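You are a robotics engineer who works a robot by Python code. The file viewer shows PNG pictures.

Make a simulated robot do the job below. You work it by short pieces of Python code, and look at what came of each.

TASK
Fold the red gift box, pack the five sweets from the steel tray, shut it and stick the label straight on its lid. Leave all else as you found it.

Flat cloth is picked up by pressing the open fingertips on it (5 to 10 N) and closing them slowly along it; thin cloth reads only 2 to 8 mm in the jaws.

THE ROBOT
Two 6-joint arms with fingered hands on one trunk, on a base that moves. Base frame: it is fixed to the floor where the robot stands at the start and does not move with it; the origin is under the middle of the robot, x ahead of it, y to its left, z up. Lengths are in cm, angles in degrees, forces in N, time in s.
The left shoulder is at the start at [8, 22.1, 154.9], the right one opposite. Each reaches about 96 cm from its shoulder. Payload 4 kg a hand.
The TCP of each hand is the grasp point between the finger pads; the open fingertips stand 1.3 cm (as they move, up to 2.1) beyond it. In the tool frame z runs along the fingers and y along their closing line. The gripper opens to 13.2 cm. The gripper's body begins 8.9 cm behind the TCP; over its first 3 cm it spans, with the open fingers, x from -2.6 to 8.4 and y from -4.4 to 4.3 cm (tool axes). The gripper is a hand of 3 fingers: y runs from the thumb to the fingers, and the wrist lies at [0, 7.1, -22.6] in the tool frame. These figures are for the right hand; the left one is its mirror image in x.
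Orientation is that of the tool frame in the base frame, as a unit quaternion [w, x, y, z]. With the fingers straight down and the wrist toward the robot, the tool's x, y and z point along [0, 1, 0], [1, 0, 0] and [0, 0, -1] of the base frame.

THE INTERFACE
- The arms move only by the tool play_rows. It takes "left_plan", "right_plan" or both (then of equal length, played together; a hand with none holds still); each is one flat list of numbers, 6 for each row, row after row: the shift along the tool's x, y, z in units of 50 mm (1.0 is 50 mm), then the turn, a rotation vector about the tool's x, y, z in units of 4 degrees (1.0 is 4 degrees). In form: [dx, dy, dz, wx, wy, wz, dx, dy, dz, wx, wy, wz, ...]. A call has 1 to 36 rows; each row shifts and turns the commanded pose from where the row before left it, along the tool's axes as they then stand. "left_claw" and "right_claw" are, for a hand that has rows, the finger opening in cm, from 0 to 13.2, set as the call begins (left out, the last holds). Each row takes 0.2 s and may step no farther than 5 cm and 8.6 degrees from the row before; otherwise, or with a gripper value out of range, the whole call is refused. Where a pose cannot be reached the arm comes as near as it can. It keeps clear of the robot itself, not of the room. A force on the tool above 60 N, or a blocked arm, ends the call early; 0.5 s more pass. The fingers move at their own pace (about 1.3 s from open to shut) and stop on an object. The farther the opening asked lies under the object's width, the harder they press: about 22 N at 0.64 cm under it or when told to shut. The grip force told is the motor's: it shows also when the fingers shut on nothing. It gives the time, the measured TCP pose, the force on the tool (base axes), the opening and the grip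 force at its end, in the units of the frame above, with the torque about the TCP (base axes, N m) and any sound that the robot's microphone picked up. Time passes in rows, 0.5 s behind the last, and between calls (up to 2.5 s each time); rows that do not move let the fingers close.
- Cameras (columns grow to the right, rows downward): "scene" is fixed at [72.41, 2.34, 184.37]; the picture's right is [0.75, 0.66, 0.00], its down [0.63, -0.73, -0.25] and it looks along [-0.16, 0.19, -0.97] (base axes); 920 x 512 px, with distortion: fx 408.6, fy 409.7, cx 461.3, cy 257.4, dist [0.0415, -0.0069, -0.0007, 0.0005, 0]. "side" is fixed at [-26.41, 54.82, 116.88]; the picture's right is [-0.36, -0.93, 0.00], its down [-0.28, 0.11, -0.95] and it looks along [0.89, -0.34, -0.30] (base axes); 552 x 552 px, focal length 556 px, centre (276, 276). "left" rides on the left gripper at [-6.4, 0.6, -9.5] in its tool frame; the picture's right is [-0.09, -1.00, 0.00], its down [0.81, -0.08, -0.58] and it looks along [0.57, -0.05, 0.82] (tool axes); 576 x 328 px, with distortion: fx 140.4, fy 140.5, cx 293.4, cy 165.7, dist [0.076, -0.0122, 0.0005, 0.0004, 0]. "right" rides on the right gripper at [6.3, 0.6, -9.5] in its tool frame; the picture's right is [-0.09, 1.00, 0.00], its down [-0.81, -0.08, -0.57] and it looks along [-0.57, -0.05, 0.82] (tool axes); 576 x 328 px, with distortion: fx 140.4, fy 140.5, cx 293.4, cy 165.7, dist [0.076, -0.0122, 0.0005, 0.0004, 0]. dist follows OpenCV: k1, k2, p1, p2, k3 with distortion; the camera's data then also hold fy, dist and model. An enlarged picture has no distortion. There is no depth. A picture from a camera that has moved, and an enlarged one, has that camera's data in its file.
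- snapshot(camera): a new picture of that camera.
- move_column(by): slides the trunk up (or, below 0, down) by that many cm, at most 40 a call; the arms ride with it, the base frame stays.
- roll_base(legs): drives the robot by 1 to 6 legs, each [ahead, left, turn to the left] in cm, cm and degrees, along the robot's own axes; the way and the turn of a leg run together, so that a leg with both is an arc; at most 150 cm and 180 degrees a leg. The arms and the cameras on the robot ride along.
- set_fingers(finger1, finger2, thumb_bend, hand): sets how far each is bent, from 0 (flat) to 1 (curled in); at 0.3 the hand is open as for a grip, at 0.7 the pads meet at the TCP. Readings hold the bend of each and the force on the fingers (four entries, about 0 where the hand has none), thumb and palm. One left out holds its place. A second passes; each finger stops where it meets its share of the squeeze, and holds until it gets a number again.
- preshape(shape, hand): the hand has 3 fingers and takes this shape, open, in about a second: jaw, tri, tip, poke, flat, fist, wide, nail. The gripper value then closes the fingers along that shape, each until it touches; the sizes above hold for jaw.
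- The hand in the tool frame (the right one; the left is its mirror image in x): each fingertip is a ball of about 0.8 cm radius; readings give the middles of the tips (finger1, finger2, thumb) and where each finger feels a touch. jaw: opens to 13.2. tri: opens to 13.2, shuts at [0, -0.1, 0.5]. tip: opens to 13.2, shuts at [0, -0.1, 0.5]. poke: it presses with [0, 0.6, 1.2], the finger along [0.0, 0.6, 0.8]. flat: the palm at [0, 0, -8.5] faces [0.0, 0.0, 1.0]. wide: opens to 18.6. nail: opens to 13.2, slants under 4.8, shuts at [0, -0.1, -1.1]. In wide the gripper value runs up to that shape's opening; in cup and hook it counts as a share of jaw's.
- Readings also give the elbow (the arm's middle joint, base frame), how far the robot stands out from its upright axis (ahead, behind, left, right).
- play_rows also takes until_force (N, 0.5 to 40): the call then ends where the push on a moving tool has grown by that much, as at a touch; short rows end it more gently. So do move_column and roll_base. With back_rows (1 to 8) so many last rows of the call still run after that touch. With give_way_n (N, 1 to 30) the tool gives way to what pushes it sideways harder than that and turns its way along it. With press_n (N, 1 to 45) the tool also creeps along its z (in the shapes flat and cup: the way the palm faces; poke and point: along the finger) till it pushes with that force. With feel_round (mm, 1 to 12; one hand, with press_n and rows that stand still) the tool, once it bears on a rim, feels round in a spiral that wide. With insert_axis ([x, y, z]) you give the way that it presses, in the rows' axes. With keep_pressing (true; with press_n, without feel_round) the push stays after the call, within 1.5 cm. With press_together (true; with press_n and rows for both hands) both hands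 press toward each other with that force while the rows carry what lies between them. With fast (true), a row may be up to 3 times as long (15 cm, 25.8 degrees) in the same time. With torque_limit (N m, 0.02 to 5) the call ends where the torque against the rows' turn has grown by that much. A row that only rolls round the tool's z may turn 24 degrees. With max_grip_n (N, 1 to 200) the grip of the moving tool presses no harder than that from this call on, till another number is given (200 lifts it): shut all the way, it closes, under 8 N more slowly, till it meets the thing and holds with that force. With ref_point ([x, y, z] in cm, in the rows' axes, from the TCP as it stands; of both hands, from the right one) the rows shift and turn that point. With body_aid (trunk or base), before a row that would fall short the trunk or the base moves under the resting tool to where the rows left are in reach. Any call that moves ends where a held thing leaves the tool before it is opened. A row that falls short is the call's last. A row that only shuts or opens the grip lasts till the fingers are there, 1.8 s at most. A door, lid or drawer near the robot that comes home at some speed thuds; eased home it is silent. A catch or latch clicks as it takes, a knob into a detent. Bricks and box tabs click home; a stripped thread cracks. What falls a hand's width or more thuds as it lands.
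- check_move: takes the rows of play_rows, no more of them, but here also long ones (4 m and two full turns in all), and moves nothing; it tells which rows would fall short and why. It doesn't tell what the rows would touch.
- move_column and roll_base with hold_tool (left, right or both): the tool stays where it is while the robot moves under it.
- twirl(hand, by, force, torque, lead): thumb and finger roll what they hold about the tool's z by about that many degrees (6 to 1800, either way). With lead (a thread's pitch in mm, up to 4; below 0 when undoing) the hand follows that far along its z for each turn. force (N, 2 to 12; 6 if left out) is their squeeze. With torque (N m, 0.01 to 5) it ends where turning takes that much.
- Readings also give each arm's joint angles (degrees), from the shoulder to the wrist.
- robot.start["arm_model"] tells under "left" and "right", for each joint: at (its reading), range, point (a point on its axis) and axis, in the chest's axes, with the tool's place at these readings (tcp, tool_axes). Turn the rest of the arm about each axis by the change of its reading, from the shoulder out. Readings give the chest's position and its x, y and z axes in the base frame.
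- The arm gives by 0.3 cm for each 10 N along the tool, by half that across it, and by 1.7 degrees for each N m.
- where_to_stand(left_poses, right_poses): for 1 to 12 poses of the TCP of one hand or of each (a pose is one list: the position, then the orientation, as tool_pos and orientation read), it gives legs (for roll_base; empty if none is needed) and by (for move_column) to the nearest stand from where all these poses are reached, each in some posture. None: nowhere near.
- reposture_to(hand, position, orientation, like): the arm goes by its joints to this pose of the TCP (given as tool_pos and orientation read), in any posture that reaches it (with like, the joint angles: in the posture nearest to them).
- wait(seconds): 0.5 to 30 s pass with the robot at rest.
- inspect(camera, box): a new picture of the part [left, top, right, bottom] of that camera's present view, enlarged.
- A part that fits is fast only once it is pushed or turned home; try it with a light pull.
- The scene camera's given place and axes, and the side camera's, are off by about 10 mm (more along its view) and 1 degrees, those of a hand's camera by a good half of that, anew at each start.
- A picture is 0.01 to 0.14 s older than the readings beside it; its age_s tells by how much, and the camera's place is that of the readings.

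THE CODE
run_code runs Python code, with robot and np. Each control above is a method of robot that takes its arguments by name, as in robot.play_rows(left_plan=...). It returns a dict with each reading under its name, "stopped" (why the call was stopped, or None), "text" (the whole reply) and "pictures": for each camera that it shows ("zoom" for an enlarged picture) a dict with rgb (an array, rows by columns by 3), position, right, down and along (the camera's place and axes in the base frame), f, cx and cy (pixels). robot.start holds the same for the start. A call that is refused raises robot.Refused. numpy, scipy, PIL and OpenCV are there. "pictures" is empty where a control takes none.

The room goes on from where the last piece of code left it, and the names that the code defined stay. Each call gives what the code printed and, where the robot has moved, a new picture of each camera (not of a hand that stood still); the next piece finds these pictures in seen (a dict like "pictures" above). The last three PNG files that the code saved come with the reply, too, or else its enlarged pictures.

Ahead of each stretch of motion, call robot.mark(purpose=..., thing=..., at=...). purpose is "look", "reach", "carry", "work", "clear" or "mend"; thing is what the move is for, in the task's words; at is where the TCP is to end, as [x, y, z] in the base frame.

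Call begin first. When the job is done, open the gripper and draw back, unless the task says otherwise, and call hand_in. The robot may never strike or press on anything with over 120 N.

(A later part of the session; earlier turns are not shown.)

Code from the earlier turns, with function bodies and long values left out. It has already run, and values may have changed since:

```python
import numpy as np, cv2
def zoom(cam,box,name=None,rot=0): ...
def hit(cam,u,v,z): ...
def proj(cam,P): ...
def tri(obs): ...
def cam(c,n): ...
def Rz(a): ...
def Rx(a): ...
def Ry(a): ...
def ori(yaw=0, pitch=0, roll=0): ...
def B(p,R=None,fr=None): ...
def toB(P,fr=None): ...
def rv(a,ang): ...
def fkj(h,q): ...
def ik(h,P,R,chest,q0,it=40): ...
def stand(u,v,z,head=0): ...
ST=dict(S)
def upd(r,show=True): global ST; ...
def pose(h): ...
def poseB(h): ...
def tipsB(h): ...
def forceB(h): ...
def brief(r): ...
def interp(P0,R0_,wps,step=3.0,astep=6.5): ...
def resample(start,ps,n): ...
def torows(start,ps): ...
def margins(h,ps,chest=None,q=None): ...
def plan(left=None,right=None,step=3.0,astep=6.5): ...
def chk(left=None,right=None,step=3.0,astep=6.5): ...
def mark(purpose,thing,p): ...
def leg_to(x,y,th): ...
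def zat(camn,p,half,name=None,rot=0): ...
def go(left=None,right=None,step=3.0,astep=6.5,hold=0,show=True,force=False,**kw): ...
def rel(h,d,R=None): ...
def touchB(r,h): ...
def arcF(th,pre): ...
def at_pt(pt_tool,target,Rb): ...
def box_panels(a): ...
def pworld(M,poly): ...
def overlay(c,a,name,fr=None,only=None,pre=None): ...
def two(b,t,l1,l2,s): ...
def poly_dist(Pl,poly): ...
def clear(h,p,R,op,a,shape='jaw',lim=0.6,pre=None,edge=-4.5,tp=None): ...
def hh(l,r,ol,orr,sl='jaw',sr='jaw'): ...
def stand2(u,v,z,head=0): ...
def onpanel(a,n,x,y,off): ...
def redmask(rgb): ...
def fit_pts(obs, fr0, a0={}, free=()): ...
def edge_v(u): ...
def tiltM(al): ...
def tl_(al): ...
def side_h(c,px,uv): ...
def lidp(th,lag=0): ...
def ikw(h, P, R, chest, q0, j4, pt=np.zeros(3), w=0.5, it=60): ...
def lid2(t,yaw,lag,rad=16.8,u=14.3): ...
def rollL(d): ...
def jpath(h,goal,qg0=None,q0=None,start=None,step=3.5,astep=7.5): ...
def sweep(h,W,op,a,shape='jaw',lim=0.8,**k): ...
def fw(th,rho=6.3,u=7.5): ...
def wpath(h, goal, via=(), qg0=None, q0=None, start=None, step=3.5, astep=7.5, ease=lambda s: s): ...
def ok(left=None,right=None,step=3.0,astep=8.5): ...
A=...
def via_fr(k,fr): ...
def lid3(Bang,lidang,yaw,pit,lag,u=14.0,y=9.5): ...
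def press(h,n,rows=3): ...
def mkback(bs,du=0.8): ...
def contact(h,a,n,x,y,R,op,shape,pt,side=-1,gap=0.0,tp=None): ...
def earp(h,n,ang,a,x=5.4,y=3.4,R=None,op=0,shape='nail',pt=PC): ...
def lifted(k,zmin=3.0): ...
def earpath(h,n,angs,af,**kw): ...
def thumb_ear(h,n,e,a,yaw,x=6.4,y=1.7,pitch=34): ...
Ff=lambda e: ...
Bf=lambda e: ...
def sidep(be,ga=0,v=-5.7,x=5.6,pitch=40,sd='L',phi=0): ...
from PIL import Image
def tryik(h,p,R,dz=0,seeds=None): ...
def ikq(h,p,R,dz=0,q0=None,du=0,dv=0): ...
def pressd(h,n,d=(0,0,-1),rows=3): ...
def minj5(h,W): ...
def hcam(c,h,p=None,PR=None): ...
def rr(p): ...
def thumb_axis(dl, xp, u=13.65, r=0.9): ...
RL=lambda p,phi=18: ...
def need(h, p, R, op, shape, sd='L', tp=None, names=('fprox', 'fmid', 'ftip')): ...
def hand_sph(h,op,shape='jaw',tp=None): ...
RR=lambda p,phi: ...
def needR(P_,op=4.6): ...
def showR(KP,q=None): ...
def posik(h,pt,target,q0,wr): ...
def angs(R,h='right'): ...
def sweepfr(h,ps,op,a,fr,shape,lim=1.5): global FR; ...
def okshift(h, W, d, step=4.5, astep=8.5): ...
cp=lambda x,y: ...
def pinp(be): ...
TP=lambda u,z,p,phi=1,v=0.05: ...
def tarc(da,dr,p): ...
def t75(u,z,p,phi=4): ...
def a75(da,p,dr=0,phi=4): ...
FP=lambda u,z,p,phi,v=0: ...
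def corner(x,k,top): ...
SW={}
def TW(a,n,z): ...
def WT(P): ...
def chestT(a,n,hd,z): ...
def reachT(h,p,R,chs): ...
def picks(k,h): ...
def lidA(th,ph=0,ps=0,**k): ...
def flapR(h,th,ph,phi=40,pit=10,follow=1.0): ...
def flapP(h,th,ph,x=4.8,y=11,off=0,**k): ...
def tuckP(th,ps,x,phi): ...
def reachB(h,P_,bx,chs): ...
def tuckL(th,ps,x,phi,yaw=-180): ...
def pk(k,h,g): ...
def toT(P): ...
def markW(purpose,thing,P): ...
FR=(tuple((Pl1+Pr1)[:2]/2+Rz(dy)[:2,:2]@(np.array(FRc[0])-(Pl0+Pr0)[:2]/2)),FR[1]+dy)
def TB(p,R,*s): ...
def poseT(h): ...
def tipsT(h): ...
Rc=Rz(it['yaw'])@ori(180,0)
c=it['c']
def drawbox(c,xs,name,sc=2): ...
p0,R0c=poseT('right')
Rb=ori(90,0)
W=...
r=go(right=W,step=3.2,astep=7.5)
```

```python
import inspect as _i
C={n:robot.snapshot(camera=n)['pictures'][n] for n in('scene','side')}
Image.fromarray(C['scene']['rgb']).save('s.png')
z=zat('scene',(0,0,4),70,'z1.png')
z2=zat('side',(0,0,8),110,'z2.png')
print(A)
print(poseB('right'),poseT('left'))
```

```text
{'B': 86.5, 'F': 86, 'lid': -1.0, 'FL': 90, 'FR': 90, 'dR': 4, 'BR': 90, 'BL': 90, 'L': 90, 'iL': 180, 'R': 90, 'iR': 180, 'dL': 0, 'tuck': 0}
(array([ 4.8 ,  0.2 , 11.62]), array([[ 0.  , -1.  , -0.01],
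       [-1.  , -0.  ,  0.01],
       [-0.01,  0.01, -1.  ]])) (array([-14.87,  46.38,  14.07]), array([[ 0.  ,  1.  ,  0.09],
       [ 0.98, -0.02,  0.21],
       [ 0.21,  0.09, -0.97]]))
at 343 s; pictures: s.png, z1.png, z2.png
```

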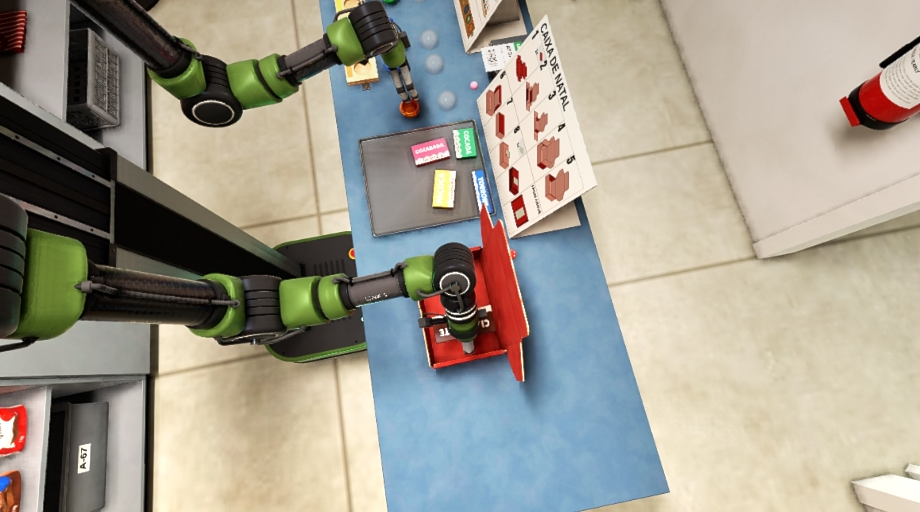

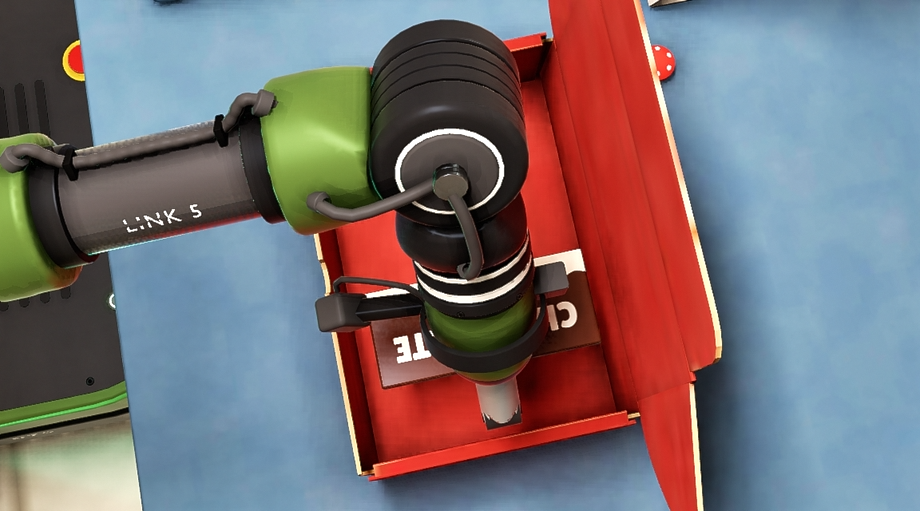

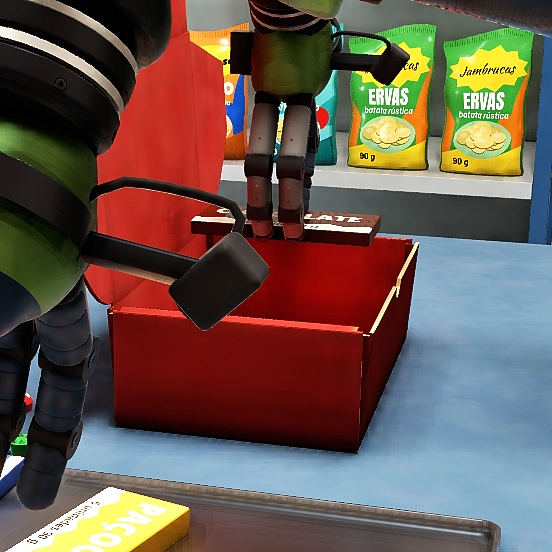

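```python
p,R=poseB('right')
def rect(c,L,W,yaw=0,z=None):
    c=np.array(c,float);Rr=Rz(yaw);return np.array([c+Rr@np.array([sx*W/2,sy*L/2,0]) for sx,sy in((-1,-1),(1,-1),(1,1),(-1,1),(-1,-1))])
def drawpoly(c,polys,name,sc=1):
    im=cv2.resize(c['rgb'],None,fx=sc,fy=sc,interpolation=cv2.INTER_CUBIC)
    for p in polys:
        p=np.concatenate([np.linspace(a,b,8) for a,b in zip(p,p[1:])])
        cv2.polylines(im,[np.round((proj(c,[B(x) for x in p])+0.5)*sc*8).astype(np.int32)],False,(0,255,255),1,cv2.LINE_AA,3)
    Image.fromarray(im).save(name)
top=rect(p+[0,0,-0.25],14,6)
drawpoly(z,[top],'a.png');drawpoly(z2,[top,top-[0,0,1.1]],'b.png')
rr=robot.snapshot(camera='right')['pictures']['right'];drawpoly(hcam(rr,'right'),[top,rect((0,0,8.3),16.2,23.6)],'c.png',2)
print(sweep('right',[((4.6,0.3,1.63),ori(90,0))],6.0,A,lim=1.5))
print(clear('right',(4.6,0.3,1.63),ori(90,0),7.4,A,lim=2))
print(ST['right_opening'],tipsB('right'))
```

```text
{'sR': ('tprox', 0.1, 2), 'iR': ('tprox', -0.0, 3), 'BR': ('tprox', 0.4, 3), 'R': ('tprox', 0.6, 2), 'base': ('ftip', 0.1, 3), 'FR': ('tprox', 0.7, 3), 'table': ('ftip', 0.3, 3)}
{'base': ('ftip', 0.1), 'FR': ('tprox', 0.5), 'BR': ('tprox', 0.2), 'R': ('tprox', 0.3), 'sR': ('tprox', 0.5), 'iR': ('tprox', -0.3), 'table': ('ftip', 0.3)}
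5.37 [[ 1.47 -1.08 11.1 ]
 [ 1.52  1.37 11.07]
 [ 8.4   0.18 11.23]]
at 343 s; pictures: a.png, b.png, c.png
```

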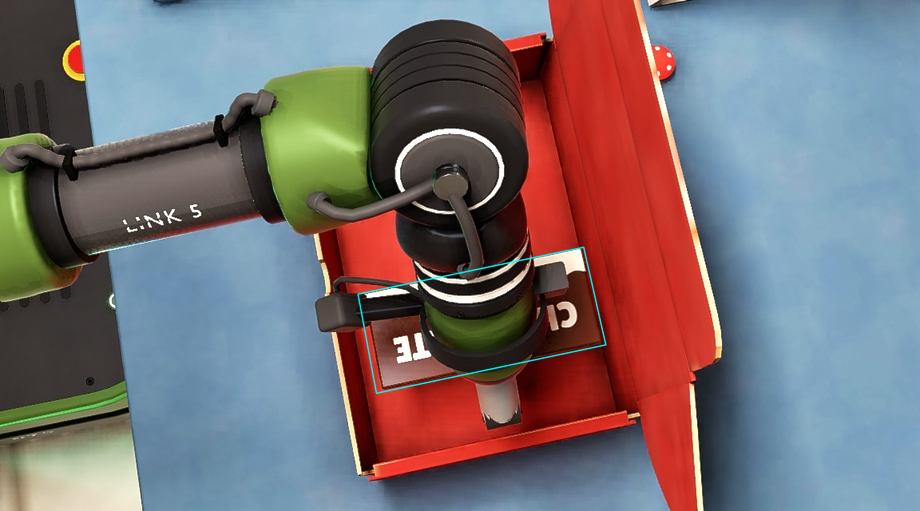

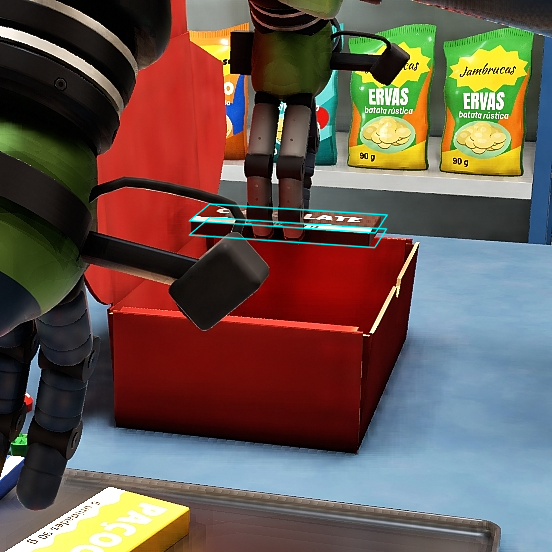

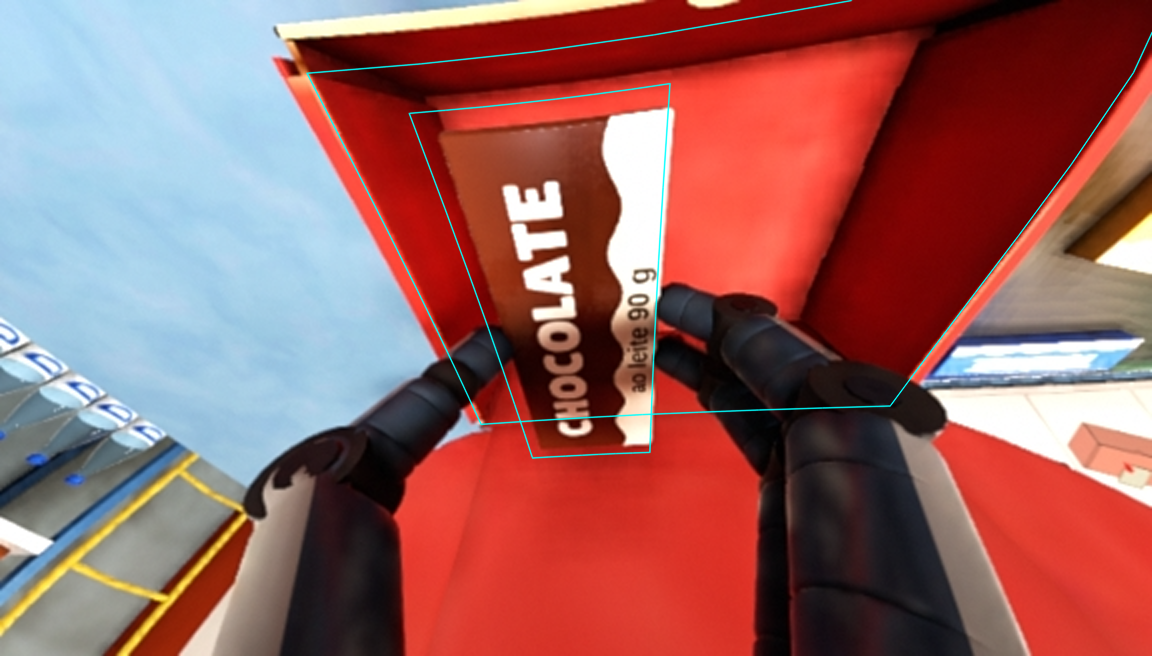

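```python
print(sweep('right',[((3.7,0.3,8),ori(90,0)),((3.7,0.3,1.63),ori(90,0))],6.8,A,lim=1.0))
mark('carry','chocolate',(3.7,0.3,1.6))
r=go(right=[((3.7,0.3,8),ori(90,0)),((3.7,0.3,2.5),ori(90,0))],step=2.5)
if not r['stopped']:
    r=go(right=[((3.7,0.3,1.55),ori(90,0))],step=0.5,until_force=3)
```

```text
{'sR': ('tprox', 0.8, 3), 'iR': ('tprox', 0.7, 4), 'base': ('ftip', 0.1, 4), 'table': ('ftip', 0.3, 4)}
t 344.3 stopped: None
  left tcp [-56.31  -0.74  14.06] F [ 0.66  0.62 -0.1 ] open 7.57 grip 0.1 ff [0.0, 0.0, 0.0, 0.0, 0.1, 0.0] q [  7  -2   0 106 -33 -87 -97]
  right tcp [3.44 0.48 2.4 ] F [ 0.8   0.11 -1.7 ] open 5.37 grip 11.7 ff [5.7, 5.7, 0.1, 0.1, 11.4, 0.0] q [ -2   9   0  73 -40 -85 -84]
    right_touch : [[1.18, 2.83, 0.48], [-1.21, 2.89, 0.43], [-0.09, -2.87, 0.41]]
    right joints allow a turn about the tool's z of : [80.0, -70.0]
t 345.6 stopped: stopped in row 2 (right hand): the force on the tool changed by as much as was asked; the commanded pose now lies on the row's line, as far along as the tool got
  left tcp [-56.3   -0.72  14.05] F [-0.34  0.12  0.5 ] open 7.57 grip 0.0 ff [0.1, 0.1, 0.0, 0.0, 0.1, 0.1] q [  7  -2   0 106 -33 -87 -97]
  right tcp [3.77 0.17 1.66] F [ 0.06 -0.08 -0.3 ] open 5.35 grip 12.3 ff [6.3, 5.7, 0.0, 0.0, 11.5, 0.0] q [ -1   9   0  72 -40 -84 -84]
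    right_touch : [[1.24, 2.93, 0.61], [-1.24, 2.88, 0.57], [-0.02, -2.83, 0.38]]
    right joints allow a turn about the tool's z of : [270.0, -70.0]
    stopped in row 2 (right hand) : the force on the tool changed by as much as was asked; the commanded pose now lies on the row's line, as far along as the tool got
at 346 s; pictures: scene, right, side
```

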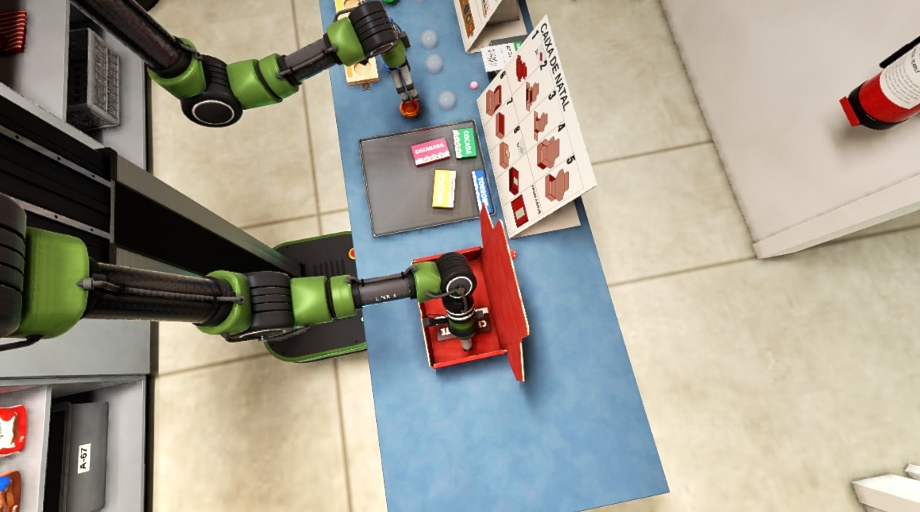

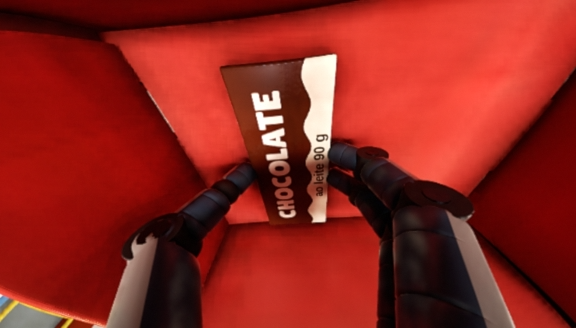

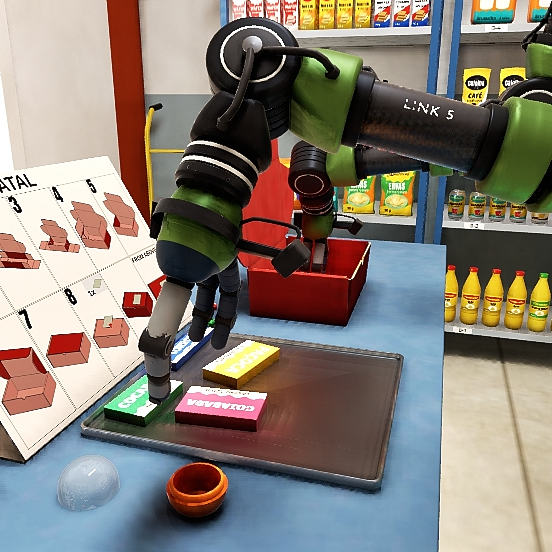

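```python
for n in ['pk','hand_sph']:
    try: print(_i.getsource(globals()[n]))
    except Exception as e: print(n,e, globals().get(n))
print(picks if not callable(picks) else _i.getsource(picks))
Rp=Rz(-14.2)@ori(180,0)
W=[((3.7,0.3,11.5),ori(90,0)),((-6,-1.5,13.5),ori(105,0)),TB((14,48.5,11),Rz(-8)@ori(168,0)),TB((9.3,50.1,5.5),Rp)]
print(sweep('right',W,7.2,A,lim=2.0)); print(ok(right=W))
print([hh(poseB('left'),(w[0],w[1]),7.6,7.5) for w in W])
```

```text
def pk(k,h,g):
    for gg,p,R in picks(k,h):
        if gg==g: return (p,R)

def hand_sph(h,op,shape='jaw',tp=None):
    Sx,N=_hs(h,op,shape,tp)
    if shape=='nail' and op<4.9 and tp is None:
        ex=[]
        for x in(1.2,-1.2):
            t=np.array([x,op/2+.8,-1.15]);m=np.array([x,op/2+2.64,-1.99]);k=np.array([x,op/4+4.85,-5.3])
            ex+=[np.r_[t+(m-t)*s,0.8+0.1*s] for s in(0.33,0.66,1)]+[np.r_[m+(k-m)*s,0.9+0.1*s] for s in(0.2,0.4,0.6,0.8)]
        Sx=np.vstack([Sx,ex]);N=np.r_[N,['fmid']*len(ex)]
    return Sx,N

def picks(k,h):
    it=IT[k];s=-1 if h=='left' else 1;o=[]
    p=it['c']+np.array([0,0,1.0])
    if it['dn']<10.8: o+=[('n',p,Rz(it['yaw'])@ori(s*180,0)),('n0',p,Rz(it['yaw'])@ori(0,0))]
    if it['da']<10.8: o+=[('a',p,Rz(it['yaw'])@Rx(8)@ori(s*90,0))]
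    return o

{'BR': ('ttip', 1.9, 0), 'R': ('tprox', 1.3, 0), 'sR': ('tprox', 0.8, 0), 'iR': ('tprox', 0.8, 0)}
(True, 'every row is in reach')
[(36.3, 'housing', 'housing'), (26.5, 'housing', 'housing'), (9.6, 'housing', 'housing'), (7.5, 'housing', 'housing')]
at 346 s; pictures: scene, side
```

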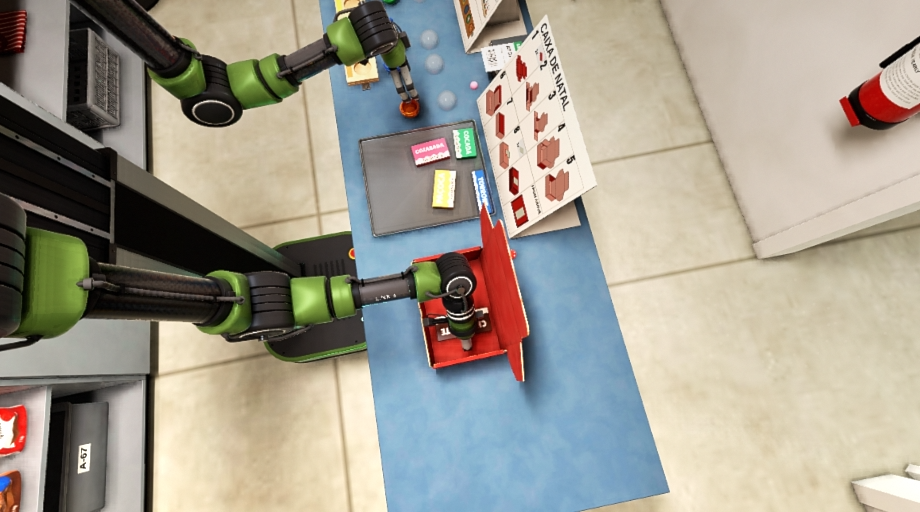

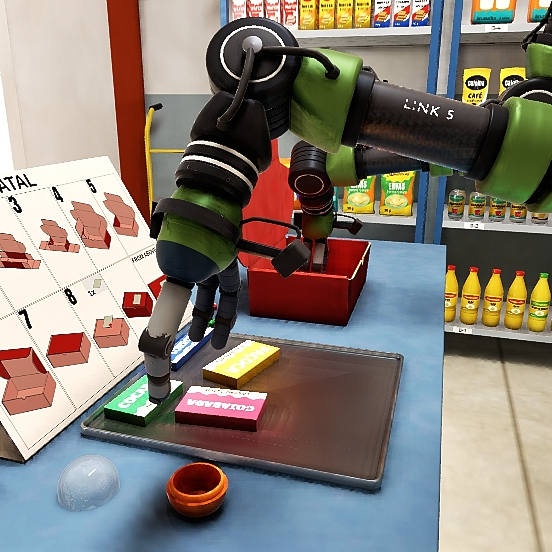

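```python
mark('clear','chocolate',(3.7,0.3,11.5))
r=robot.play_rows(right_plan=[0.]*6,right_claw=7.3);upd(r)
mark('reach','paçoca',W[-1][0])
r=go(right=W,step=3.5,astep=7.5)
```

```text
t 346.8 stopped: None
  left tcp [-56.31  -0.74  14.05] F [-0.7 -0.4  0. ] open 7.57 grip 0.0 ff [0.0, 0.0, 0.0, 0.0, 0.0, 0.0] q [  7  -2   0 106 -33 -87 -97]
  right tcp [3.74 0.17 1.69] F [0.34 0.38 0.  ] open 7.17 grip 0.0 ff [0.1, 0.0, 0.0, 0.1, 0.0, 0.0] q [ -1   9   0  72 -40 -84 -84]
    left_mean force : [-0.14, -0.11, -0.26]
    right_mean force : [0.29, 0.01, -0.1]
    right joints allow a turn about the tool's z of : [270.0, -70.0]
t 350.8 stopped: None
  left tcp [-56.4   -0.91  13.94] F [-0.46 -0.22  1.  ] open 7.57 grip 0.1 ff [0.1, 0.0, 0.1, 0.0, 0.0, 0.0] q [  7  -2   0 106 -33 -87 -97]
  right tcp [-32.18   2.42   5.6 ] F [-0.22 -0.04  0.8 ] open 7.14 grip 0.1 ff [0.0, 0.1, 0.1, 0.1, 0.0, 0.1] q [ -40   19    0   65  -36  -63 -116]
    right joints allow a turn about the tool's z of : [80.0, -40.0]
at 351 s; pictures: scene, right, side
```

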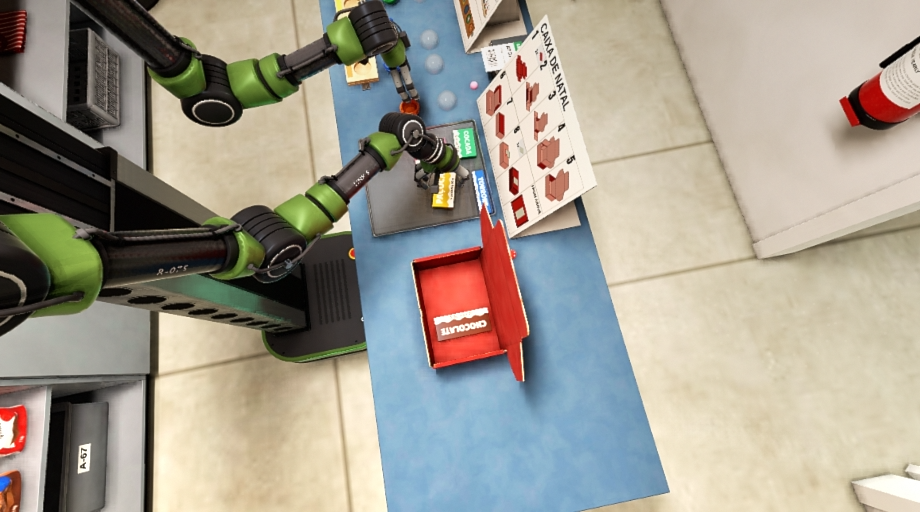

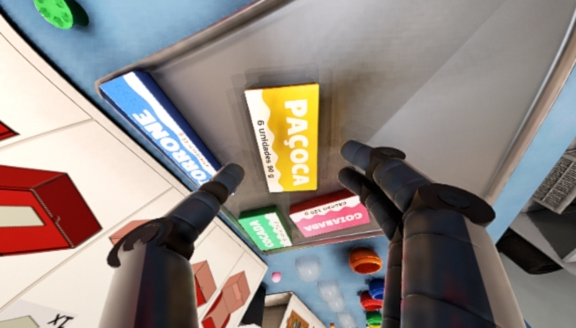

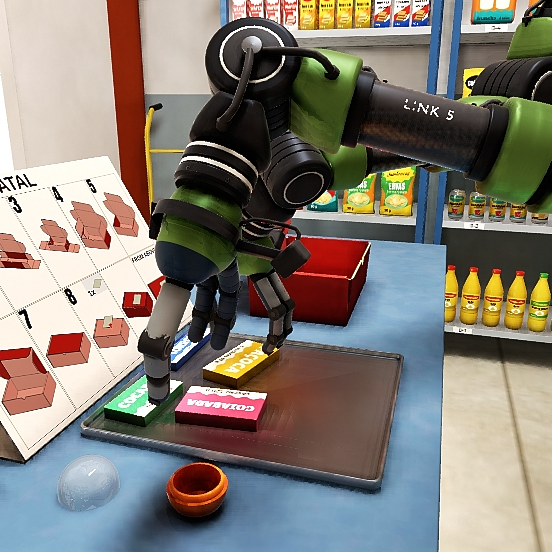

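```python
rr=robot.snapshot(camera='right')['pictures']['right'];hc=hcam(rr,'right')
drawbox(hc,[SW[k] for k in('pacoca','torrone','goiabada','cocada')],'c.png',2)
for nm,px in dict(pTL=(245,90),pTR=(319,83),pBR=(316,190),pBL=(268,192)).items():
    print(nm,WT(hit(hc,px,82+2.0)))
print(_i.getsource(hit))
```

```text
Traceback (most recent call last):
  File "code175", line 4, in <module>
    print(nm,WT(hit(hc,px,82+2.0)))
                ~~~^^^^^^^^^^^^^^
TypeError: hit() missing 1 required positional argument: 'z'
at 351 s; pictures: c.png
```

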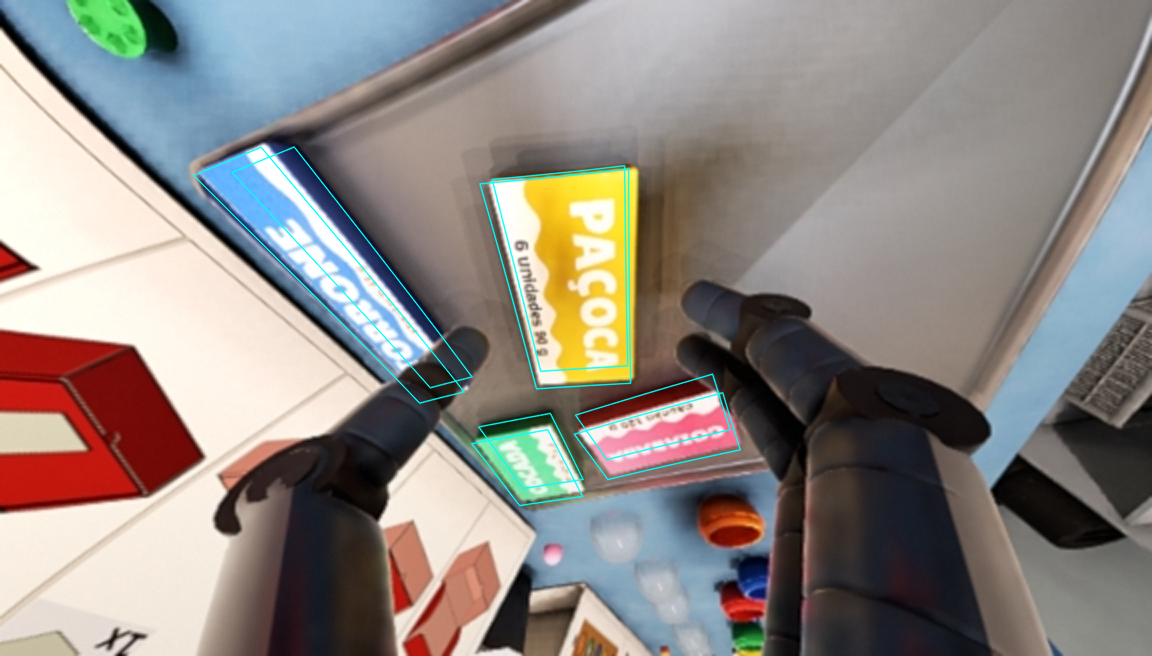

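```python
w=TB((9.3,50.0,1.95),Rp)
mark('reach','paçoca',w[0])
r=go(right=[w],step=1.8)
if not r['stopped']:
    r=robot.play_rows(right_plan=[0.]*6,right_claw=0,max_grip_n=12);upd(r)
print(poseT('right')[0],tipsT('right'))
```

```text
t 351.9 stopped: None
  left tcp [-56.38  -0.92  13.96] F [ 0.38 -0.34  0.6 ] open 7.57 grip 0.1 ff [0.0, 0.0, 0.0, 0.0, 0.0, 0.0] q [  7  -2   0 106 -33 -87 -97]
  right tcp [-31.89   2.8    1.81] F [0.4 0.3 1. ] open 7.14 grip 0.0 ff [0.7, 0.0, 0.1, 0.0, 0.0, 0.1] q [ -39   21    0   56  -38  -56 -110]
    right_touch : [[1.46, 4.63, 1.41], None, None]
    right joints allow a turn about the tool's z of : [50.0, -40.0]
t 353.5 stopped: None
  left tcp [-56.38  -0.92  13.95] F [-0.9   0.69  0.5 ] open 7.57 grip 0.1 ff [0.0, 0.0, 0.0, 0.0, 0.0, 0.0] q [  7  -2   0 106 -33 -87 -97]
  right tcp [-31.91   2.81   1.82] F [0.75 0.83 1.6 ] open 5.08 grip 11.7 ff [6.4, 6.3, 0.0, 0.0, 11.3, 0.0] q [ -39   21    0   56  -38  -56 -110]
    left_mean force : [-0.15, 0.11, 0.01]
    right_mean force : [-0.27, -0.08, 0.94]
    right_touch : [[1.31, 2.93, 0.57], [-1.12, 2.92, 0.62], [0.03, -2.7, 0.46]]
    right joints allow a turn about the tool's z of : [50.0, -40.0]
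[ 9.46 50.19  1.82] [[ 9.75 46.58  1.32]
 [ 7.43 47.18  1.33]
 [10.25 53.38  1.42]]
at 354 s; pictures: scene, right, side
```

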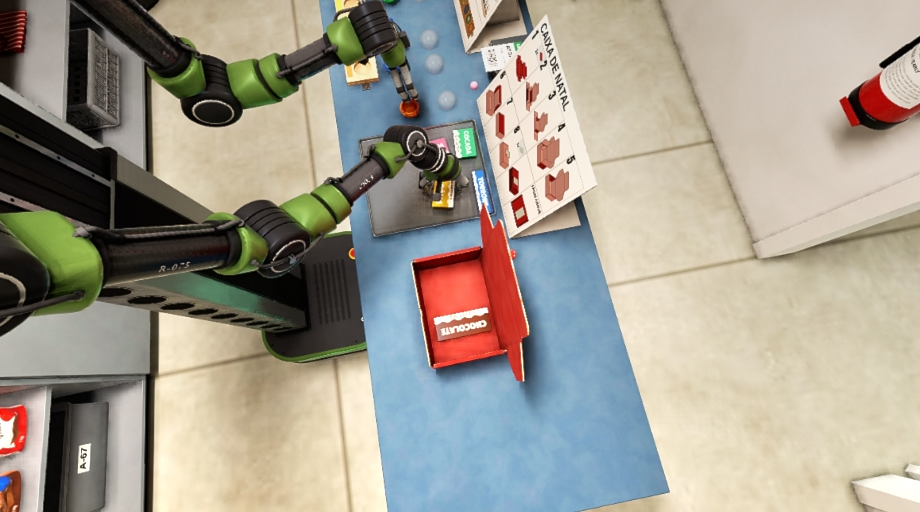

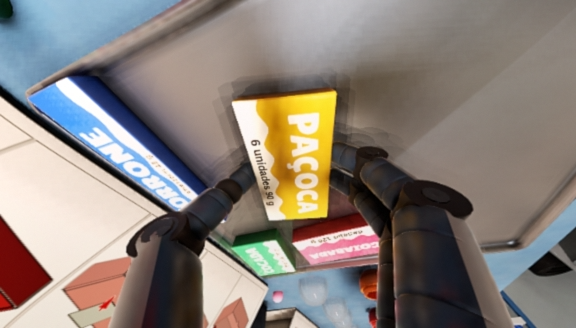

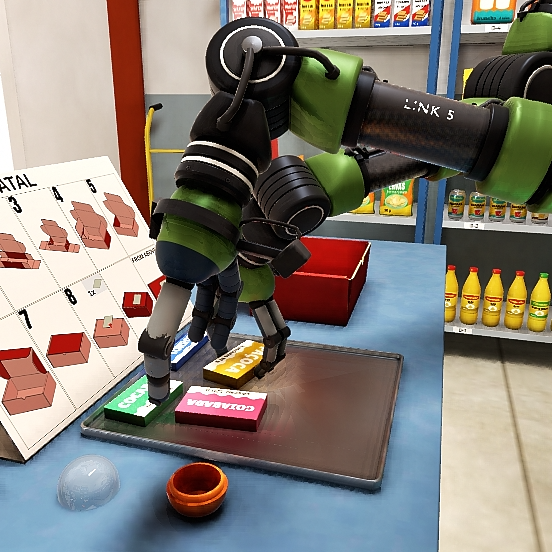

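```python
W=[TB((9.5,50,6),Rp),TB((14,48.5,12),Rz(-8)@ori(168,0)),((-6,-1.2,13.5),ori(105,0)),((3.0,0,12),ori(91,0)),((3.7,0.2,8),ori(90,0)),((3.7,0.2,3.4),ori(90,0),2.3)]
print(sweep('right',W,5.1,A,lim=1.2))
mark('carry','paçoca',(3.7,0.2,2.6))
r=go(right=W,step=3.2,astep=7)
if not r['stopped'] and ST['right_opening']>4.5:
    r=go(right=[((3.7,0.2,2.3),ori(90,0))],step=0.55,until_force=3)
```

```text
{'sR': ('tprox', 1.1, 20), 'iR': ('tprox', 1.1, 20)}
t 358.1 stopped: None
  left tcp [-56.32  -0.76  13.99] F [-0.14  0.52 -0.4 ] open 7.57 grip 0.0 ff [0.0, 0.0, 0.0, 0.0, 0.1, 0.0] q [  7  -2   0 106 -33 -87 -97]
  right tcp [3.84 0.29 3.2 ] F [-0.26 -0.32 -1.  ] open 5.08 grip 12.2 ff [5.5, 6.0, 0.1, 0.0, 11.5, 0.1] q [ -1   8   0  76 -40 -86 -86]
    right_touch : [[1.23, 2.86, 0.48], [-1.09, 2.82, 0.46], [-0.03, -2.71, 0.44]]
    right joints allow a turn about the tool's z of : [70.0, -70.0]
t 359.2 stopped: stopped in row 2 (right hand): the force on the tool changed by as much as was asked; the commanded pose now lies on the row's line, as far along as the tool got
  left tcp [-56.32  -0.74  13.98] F [-1.44 -0.59 -0.4 ] open 7.57 grip 0.1 ff [0.1, 0.0, 0.0, 0.0, 0.1, 0.0] q [  7  -2   0 106 -33 -87 -97]
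  right tcp [3.67 0.2  2.72] F [0.08 0.56 0.2 ] open 5.06 grip 11.7 ff [6.0, 6.0, 0.1, 0.0, 12.0, 0.1] q [ -1   8   0  75 -40 -85 -85]
    right_touch : [[1.21, 2.78, 0.49], [-1.06, 2.78, 0.56], [-0.07, -2.73, 0.42]]
    right joints allow a turn about the tool's z of : [70.0, -70.0]
    stopped in row 2 (right hand) : the force on the tool changed by as much as was asked; the commanded pose now lies on the row's line, as far along as the tool got
at 359 s; pictures: scene, right, side
```

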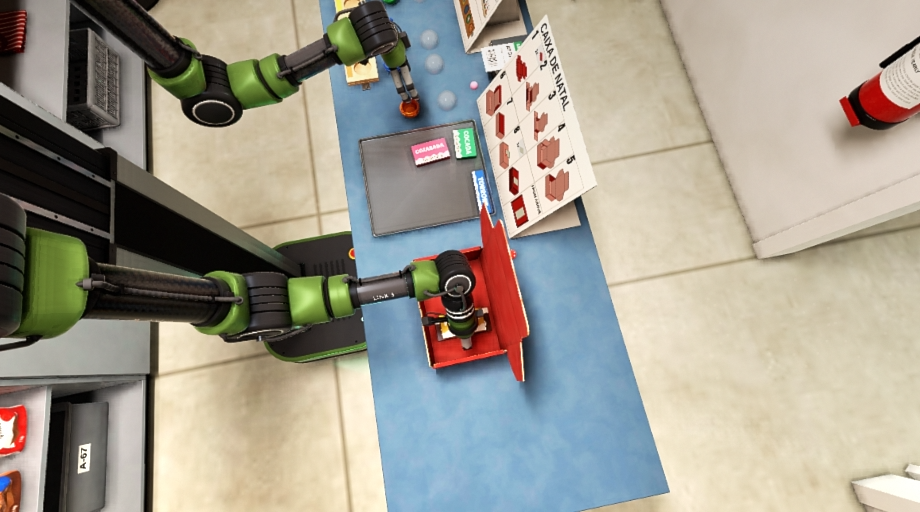

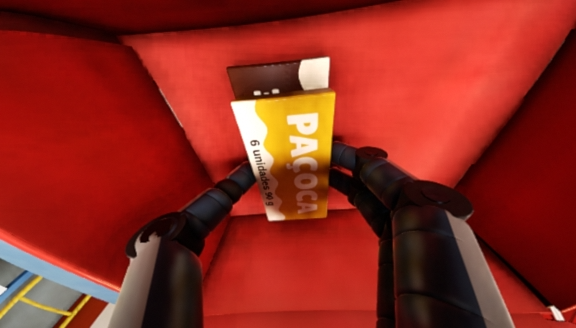

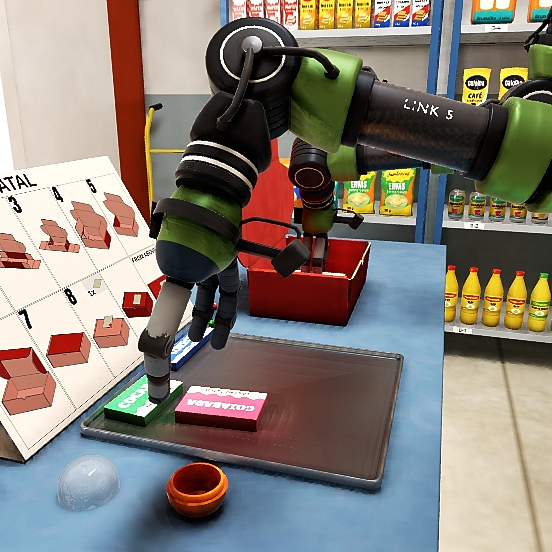

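```python
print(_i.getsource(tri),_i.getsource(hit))
cs=cam(seen['scene'],'scene');cd=cam(seen['side'],'side')
try:
    print(WT(tri([cs,cd],[(596,187),(107,156)])[0]))
except Exception as e: print(e)
print(WT(hit(cs,508,238,82)),WT(hit(cs,477,101,82)))
zt=zoom('scene',[440,150,540,240],'z1.png')
```

```text
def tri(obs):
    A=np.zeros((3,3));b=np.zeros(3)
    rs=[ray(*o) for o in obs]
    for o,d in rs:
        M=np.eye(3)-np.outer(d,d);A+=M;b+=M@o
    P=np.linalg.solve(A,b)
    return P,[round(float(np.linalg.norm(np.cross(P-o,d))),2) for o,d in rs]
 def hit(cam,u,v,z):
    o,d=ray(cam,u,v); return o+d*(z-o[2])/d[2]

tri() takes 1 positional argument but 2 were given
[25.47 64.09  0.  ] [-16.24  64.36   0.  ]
at 359 s; pictures: z1.png
```

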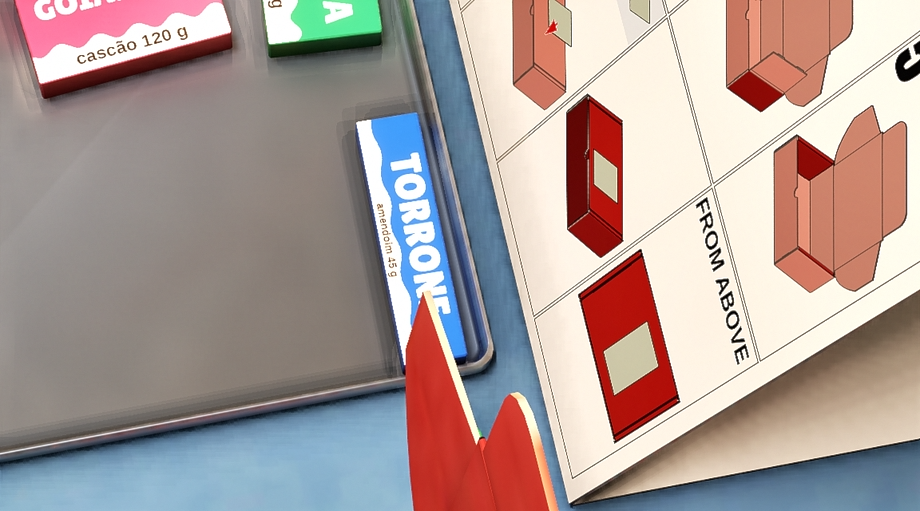

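```python
P,res=tri([(cs,596,187),(cd,107,156)]);top=WT(P);print(top,res)
zc=cam(zt,'scene')
for nm,px,zz in(('torr back-left top',(416,113),1.8),('torr front-left top',(357,121),1.8),('torr back right top',(466,358),1.8),('rim outer',(432,113),1.1),('rim outer2',(490,340),1.1),('rim inner2',(482,340),1.1),('easel foot',(498,200),0),('easel foot',(570,502),0)):
    print(nm,WT(hit(zc,*px,82+zz)))
lean=np.arctan2(top[1]-64.3,top[2]);print(np.degrees(lean))
def easel_clear(h,w,op,shape='jaw'):
    Sx,N=hand_sph(h,op,shape);Wp=np.array([WT(B(x)) for x in Sx[:,:3]@w[1].T+np.array(w[0])])
    d=((64.2-Wp[:,1])*np.cos(lean)+Wp[:,2]*np.sin(lean))-Sx[:,3]
    m=(Wp[:,0]>-20)&(Wp[:,0]<28);d=np.where(m,d,99);i=d.argmin();return round(float(d[i]),1),str(N[i])
Rt=Rz(-1.5)@ori(180,0)
for op in(4.6,5,6):
  for pit in(0,8,15):
    R_=Rz(-1.5)@ori(180,-pit)
    w=at_pt(np.array([0,-op/2-0.85,0.45]),np.array([12.0,62.25,1.95]),R_);w=TB(*w)
    print(op,pit,WT(B(w[0])),easel_clear('right',w,op),clear('right',w[0],w[1],op,A,lim=3,edge=-50),reachB('right',*w) if 0 else '')
```

```text
[26.05 79.15 26.53] [0.16, 0.16]
torr back-left top [ 5.98 61.19  1.8 ]
torr front-left top [ 5.84 58.38  1.8 ]
torr back right top [18.49 60.91  1.8 ]
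rim outer [ 5.78 62.04  1.1 ]
rim outer2 [17.58 62.29  1.1 ]
rim inner2 [17.51 61.93  1.1 ]
easel foot [10.3  64.35  0.  ]
easel foot [25.65 64.37  0.  ]
29.241050126682886
4.6 0 [11.92 59.1   2.4 ] (1.7, 'tprox') {'dL': ('cam', 2.9), 'table': ('ftip', 1.1)} 
4.6 8 [11.92 59.07  1.96] (1.9, 'ttip') {'table': ('ftip', 0.2)} 
4.6 15 [11.92 59.09  1.57] (1.9, 'ttip') {'table': ('ftip', -0.5)} 
5 0 [11.91 58.9   2.4 ] (1.8, 'tprox') {'dL': ('cam', 2.9), 'table': ('ftip', 1.1)} 
5 8 [11.91 58.87  1.93] (1.9, 'ttip') {'table': ('ftip', 0.2)} 
5 15 [11.91 58.9   1.52] (1.9, 'ttip') {'table': ('ftip', -0.6)} 
6 0 [11.9 58.4  2.4] (1.9, 'ttip') {'dL': ('cam', 2.8), 'table': ('ftip', 1.1)} 
6 8 [11.9  58.38  1.86] (1.9, 'ttip') {'table': ('ftip', 0.0)} 
6 15 [11.9  58.42  1.39] (1.9, 'ttip') {'table': ('ftip', -0.8)}
at 359 s; pictures: none, as the robot has not moved
```

```python
op=6.6
Tt=np.array([0,-op/2-0.85,0.43])
w0=TB(*at_pt(Tt,np.array([12.0,62.2,4.2]),Rt))
W=[((3.7,0.2,11.5),ori(90,0)),((-6,-1.5,13.5),ori(105,0)),TB((16,49.5,12.5),ori(160,0)),TB((12.2,55.5,9),Rt),w0]
print(sweep('right',W,op,A,lim=2.0)); print(ok(right=W))
print(min(easel_clear('right',(toB(P),Rz(-FR[1])@R),op) for P,R in plan(right=W)['right']),hh(poseB('left'),w0,7.6,op))
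mark('clear','paçoca',(3.7,0.2,11.5))
r=robot.play_rows(right_plan=[0.]*6,right_claw=op);upd(r,show=False)
mark('reach','torrone',w0[0])
r=go(right=W,step=3.5,astep=7.5)
print(tipsT('right'))
```

```text
{'sR': ('ttip', 1.7, 0), 'iR': ('ttip', 1.7, 0), 'dL': ('tprox', 1.3, 12)}
(True, 'every row is in reach')
(3.0, 'ttip') (13.3, 'housing', 'housing')
t 364.9 stopped: None
  left tcp [-56.43  -0.82  13.99] F [-0.46 -0.72 -0.7 ] open 7.57 grip 0.0 ff [0.0, 0.0, 0.0, 0.1, 0.0, 0.0] q [  7  -2   0 106 -33 -87 -97]
  right tcp [-29.55  10.71   4.73] F [-0.26 -0.32  0.6 ] open 6.53 grip 0.1 ff [0.1, 0.0, 0.0, 0.0, 0.0, 0.1] q [ -31   28    0   50  -28  -46 -134]
    right joints allow a turn about the tool's z of : [40.0, -20.0]
[[12.9  53.99  4.28]
 [10.42 54.08  4.24]
 [11.86 62.33  4.3 ]]
at 365 s; pictures: scene, right, side
```

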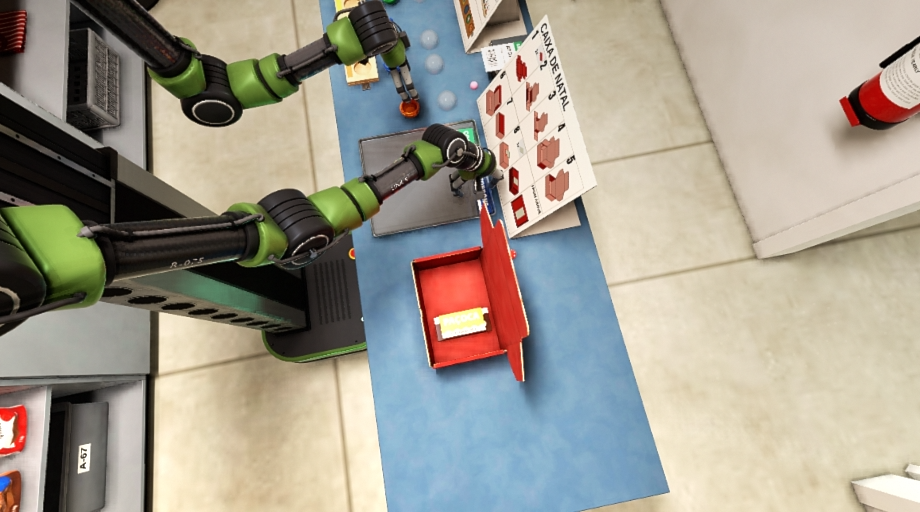

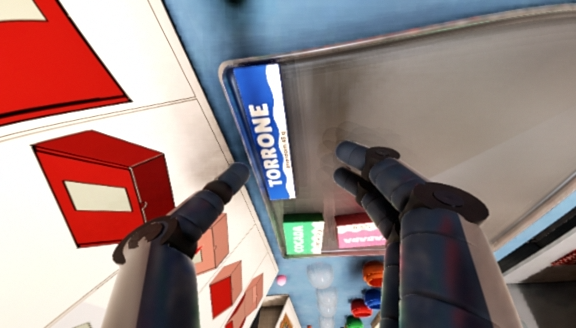

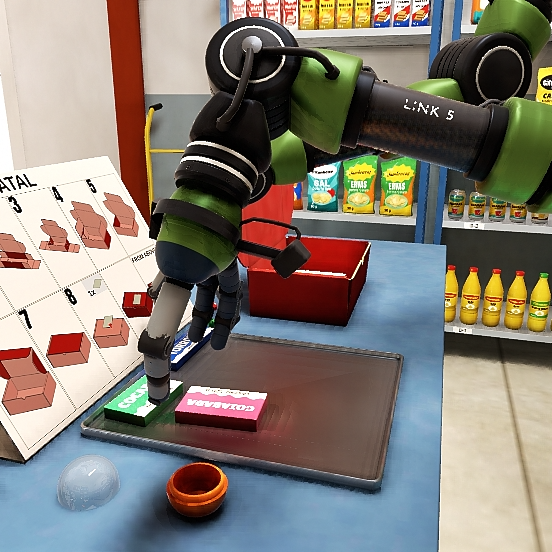

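```python
zr=zoom('right',[180,40,400,240],'c.png');hc=hcam(zr,'right')
drawbox(hc,[SW['torrone']],'c.png',2)
print(zr['rgb'].shape)
```

```text
(326, 576, 3)
at 365 s; pictures: c.png
```

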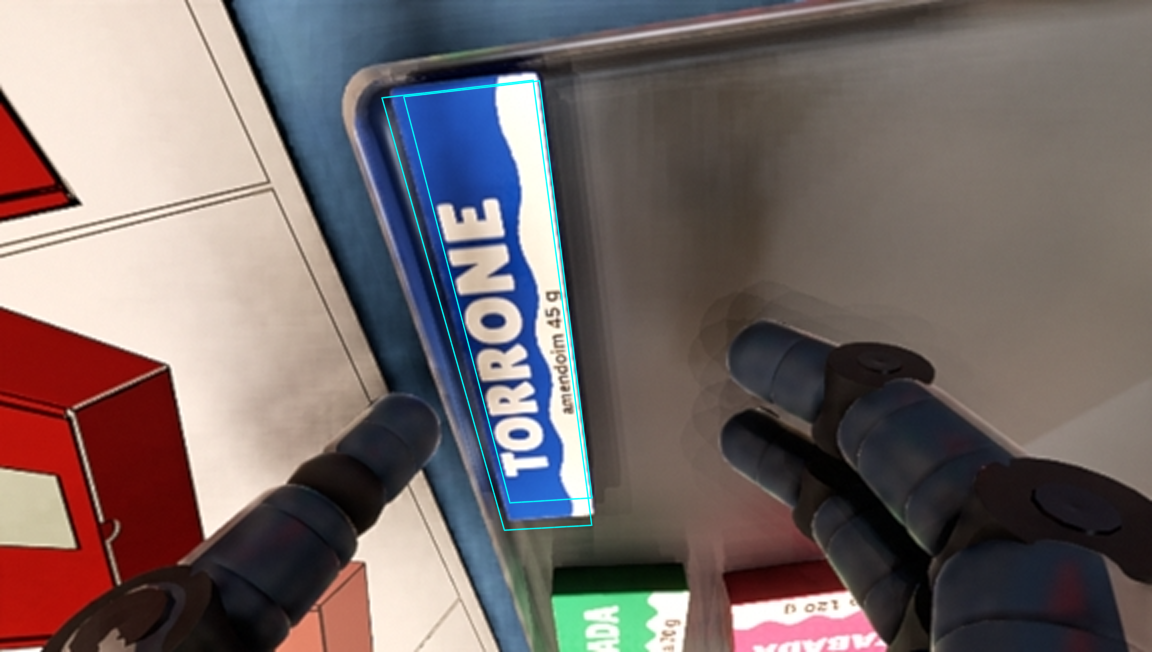

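```python
f=lambda n,z,*s: TB(*at_pt(Tt,np.array([12.3,n,z]),Rt),*s)
W=[f(62.05,2.05,1.2),f(61.5,1.95,0.6),f(60.9,1.65,0.7),f(60.4,1.45,0.6)]
mark('reach','torrone',W[-1][0])
r=go(right=W)
print(tipsT('right'))
if not r['stopped']:
    r=robot.play_rows(right_plan=[0.]*6,right_claw=0,max_grip_n=12);upd(r)
print(poseT('right')[0],tipsT('right'))
```

```text
t 366.3 stopped: None
  left tcp [-56.42  -0.81  13.99] F [-0.32 -0.24 -0.7 ] open 7.57 grip 0.1 ff [0.1, 0.0, 0.1, 0.0, 0.1, 0.1] q [  7  -2   0 106 -33 -87 -97]
  right tcp [-29.12   8.69   1.97] F [-0.42  0.06 -0.2 ] open 6.57 grip 0.1 ff [0.0, 0.1, 0.0, 0.1, 0.2, 0.0] q [ -31   26    0   49  -30  -43 -130]
    right joints allow a turn about the tool's z of : [40.0, -20.0]
[[13.35 51.98  1.51]
 [10.87 52.06  1.47]
 [12.31 60.32  1.55]]
t 368.6 stopped: None
  left tcp [-56.42  -0.8   13.99] F [ 0.08  0.56 -0.5 ] open 7.57 grip 0.1 ff [0.1, 0.0, 0.1, 0.1, 0.0, 0.0] q [  7  -2   0 106 -33 -87 -97]
  right tcp [-29.13   8.68   1.95] F [ 1.16 -0.37  0.4 ] open 2.69 grip 12.7 ff [4.9, 5.6, 0.1, 0.0, 10.5, 0.1] q [ -31   26    0   49  -30  -43 -130]
    left_mean force : [-0.03, 0.07, 0.0]
    right_mean force : [-0.05, 0.06, 0.07]
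    right_touch : [[1.11, 1.62, 0.49], [-1.08, 1.39, 0.55], [0.01, -1.48, 0.47]]
    right joints allow a turn about the tool's z of : [40.0, -20.0]
[12.19 56.08  1.95] [[13.33 53.8   1.47]
 [10.91 54.08  1.38]
 [12.3  58.11  1.59]]
at 369 s; pictures: scene, right, side
```

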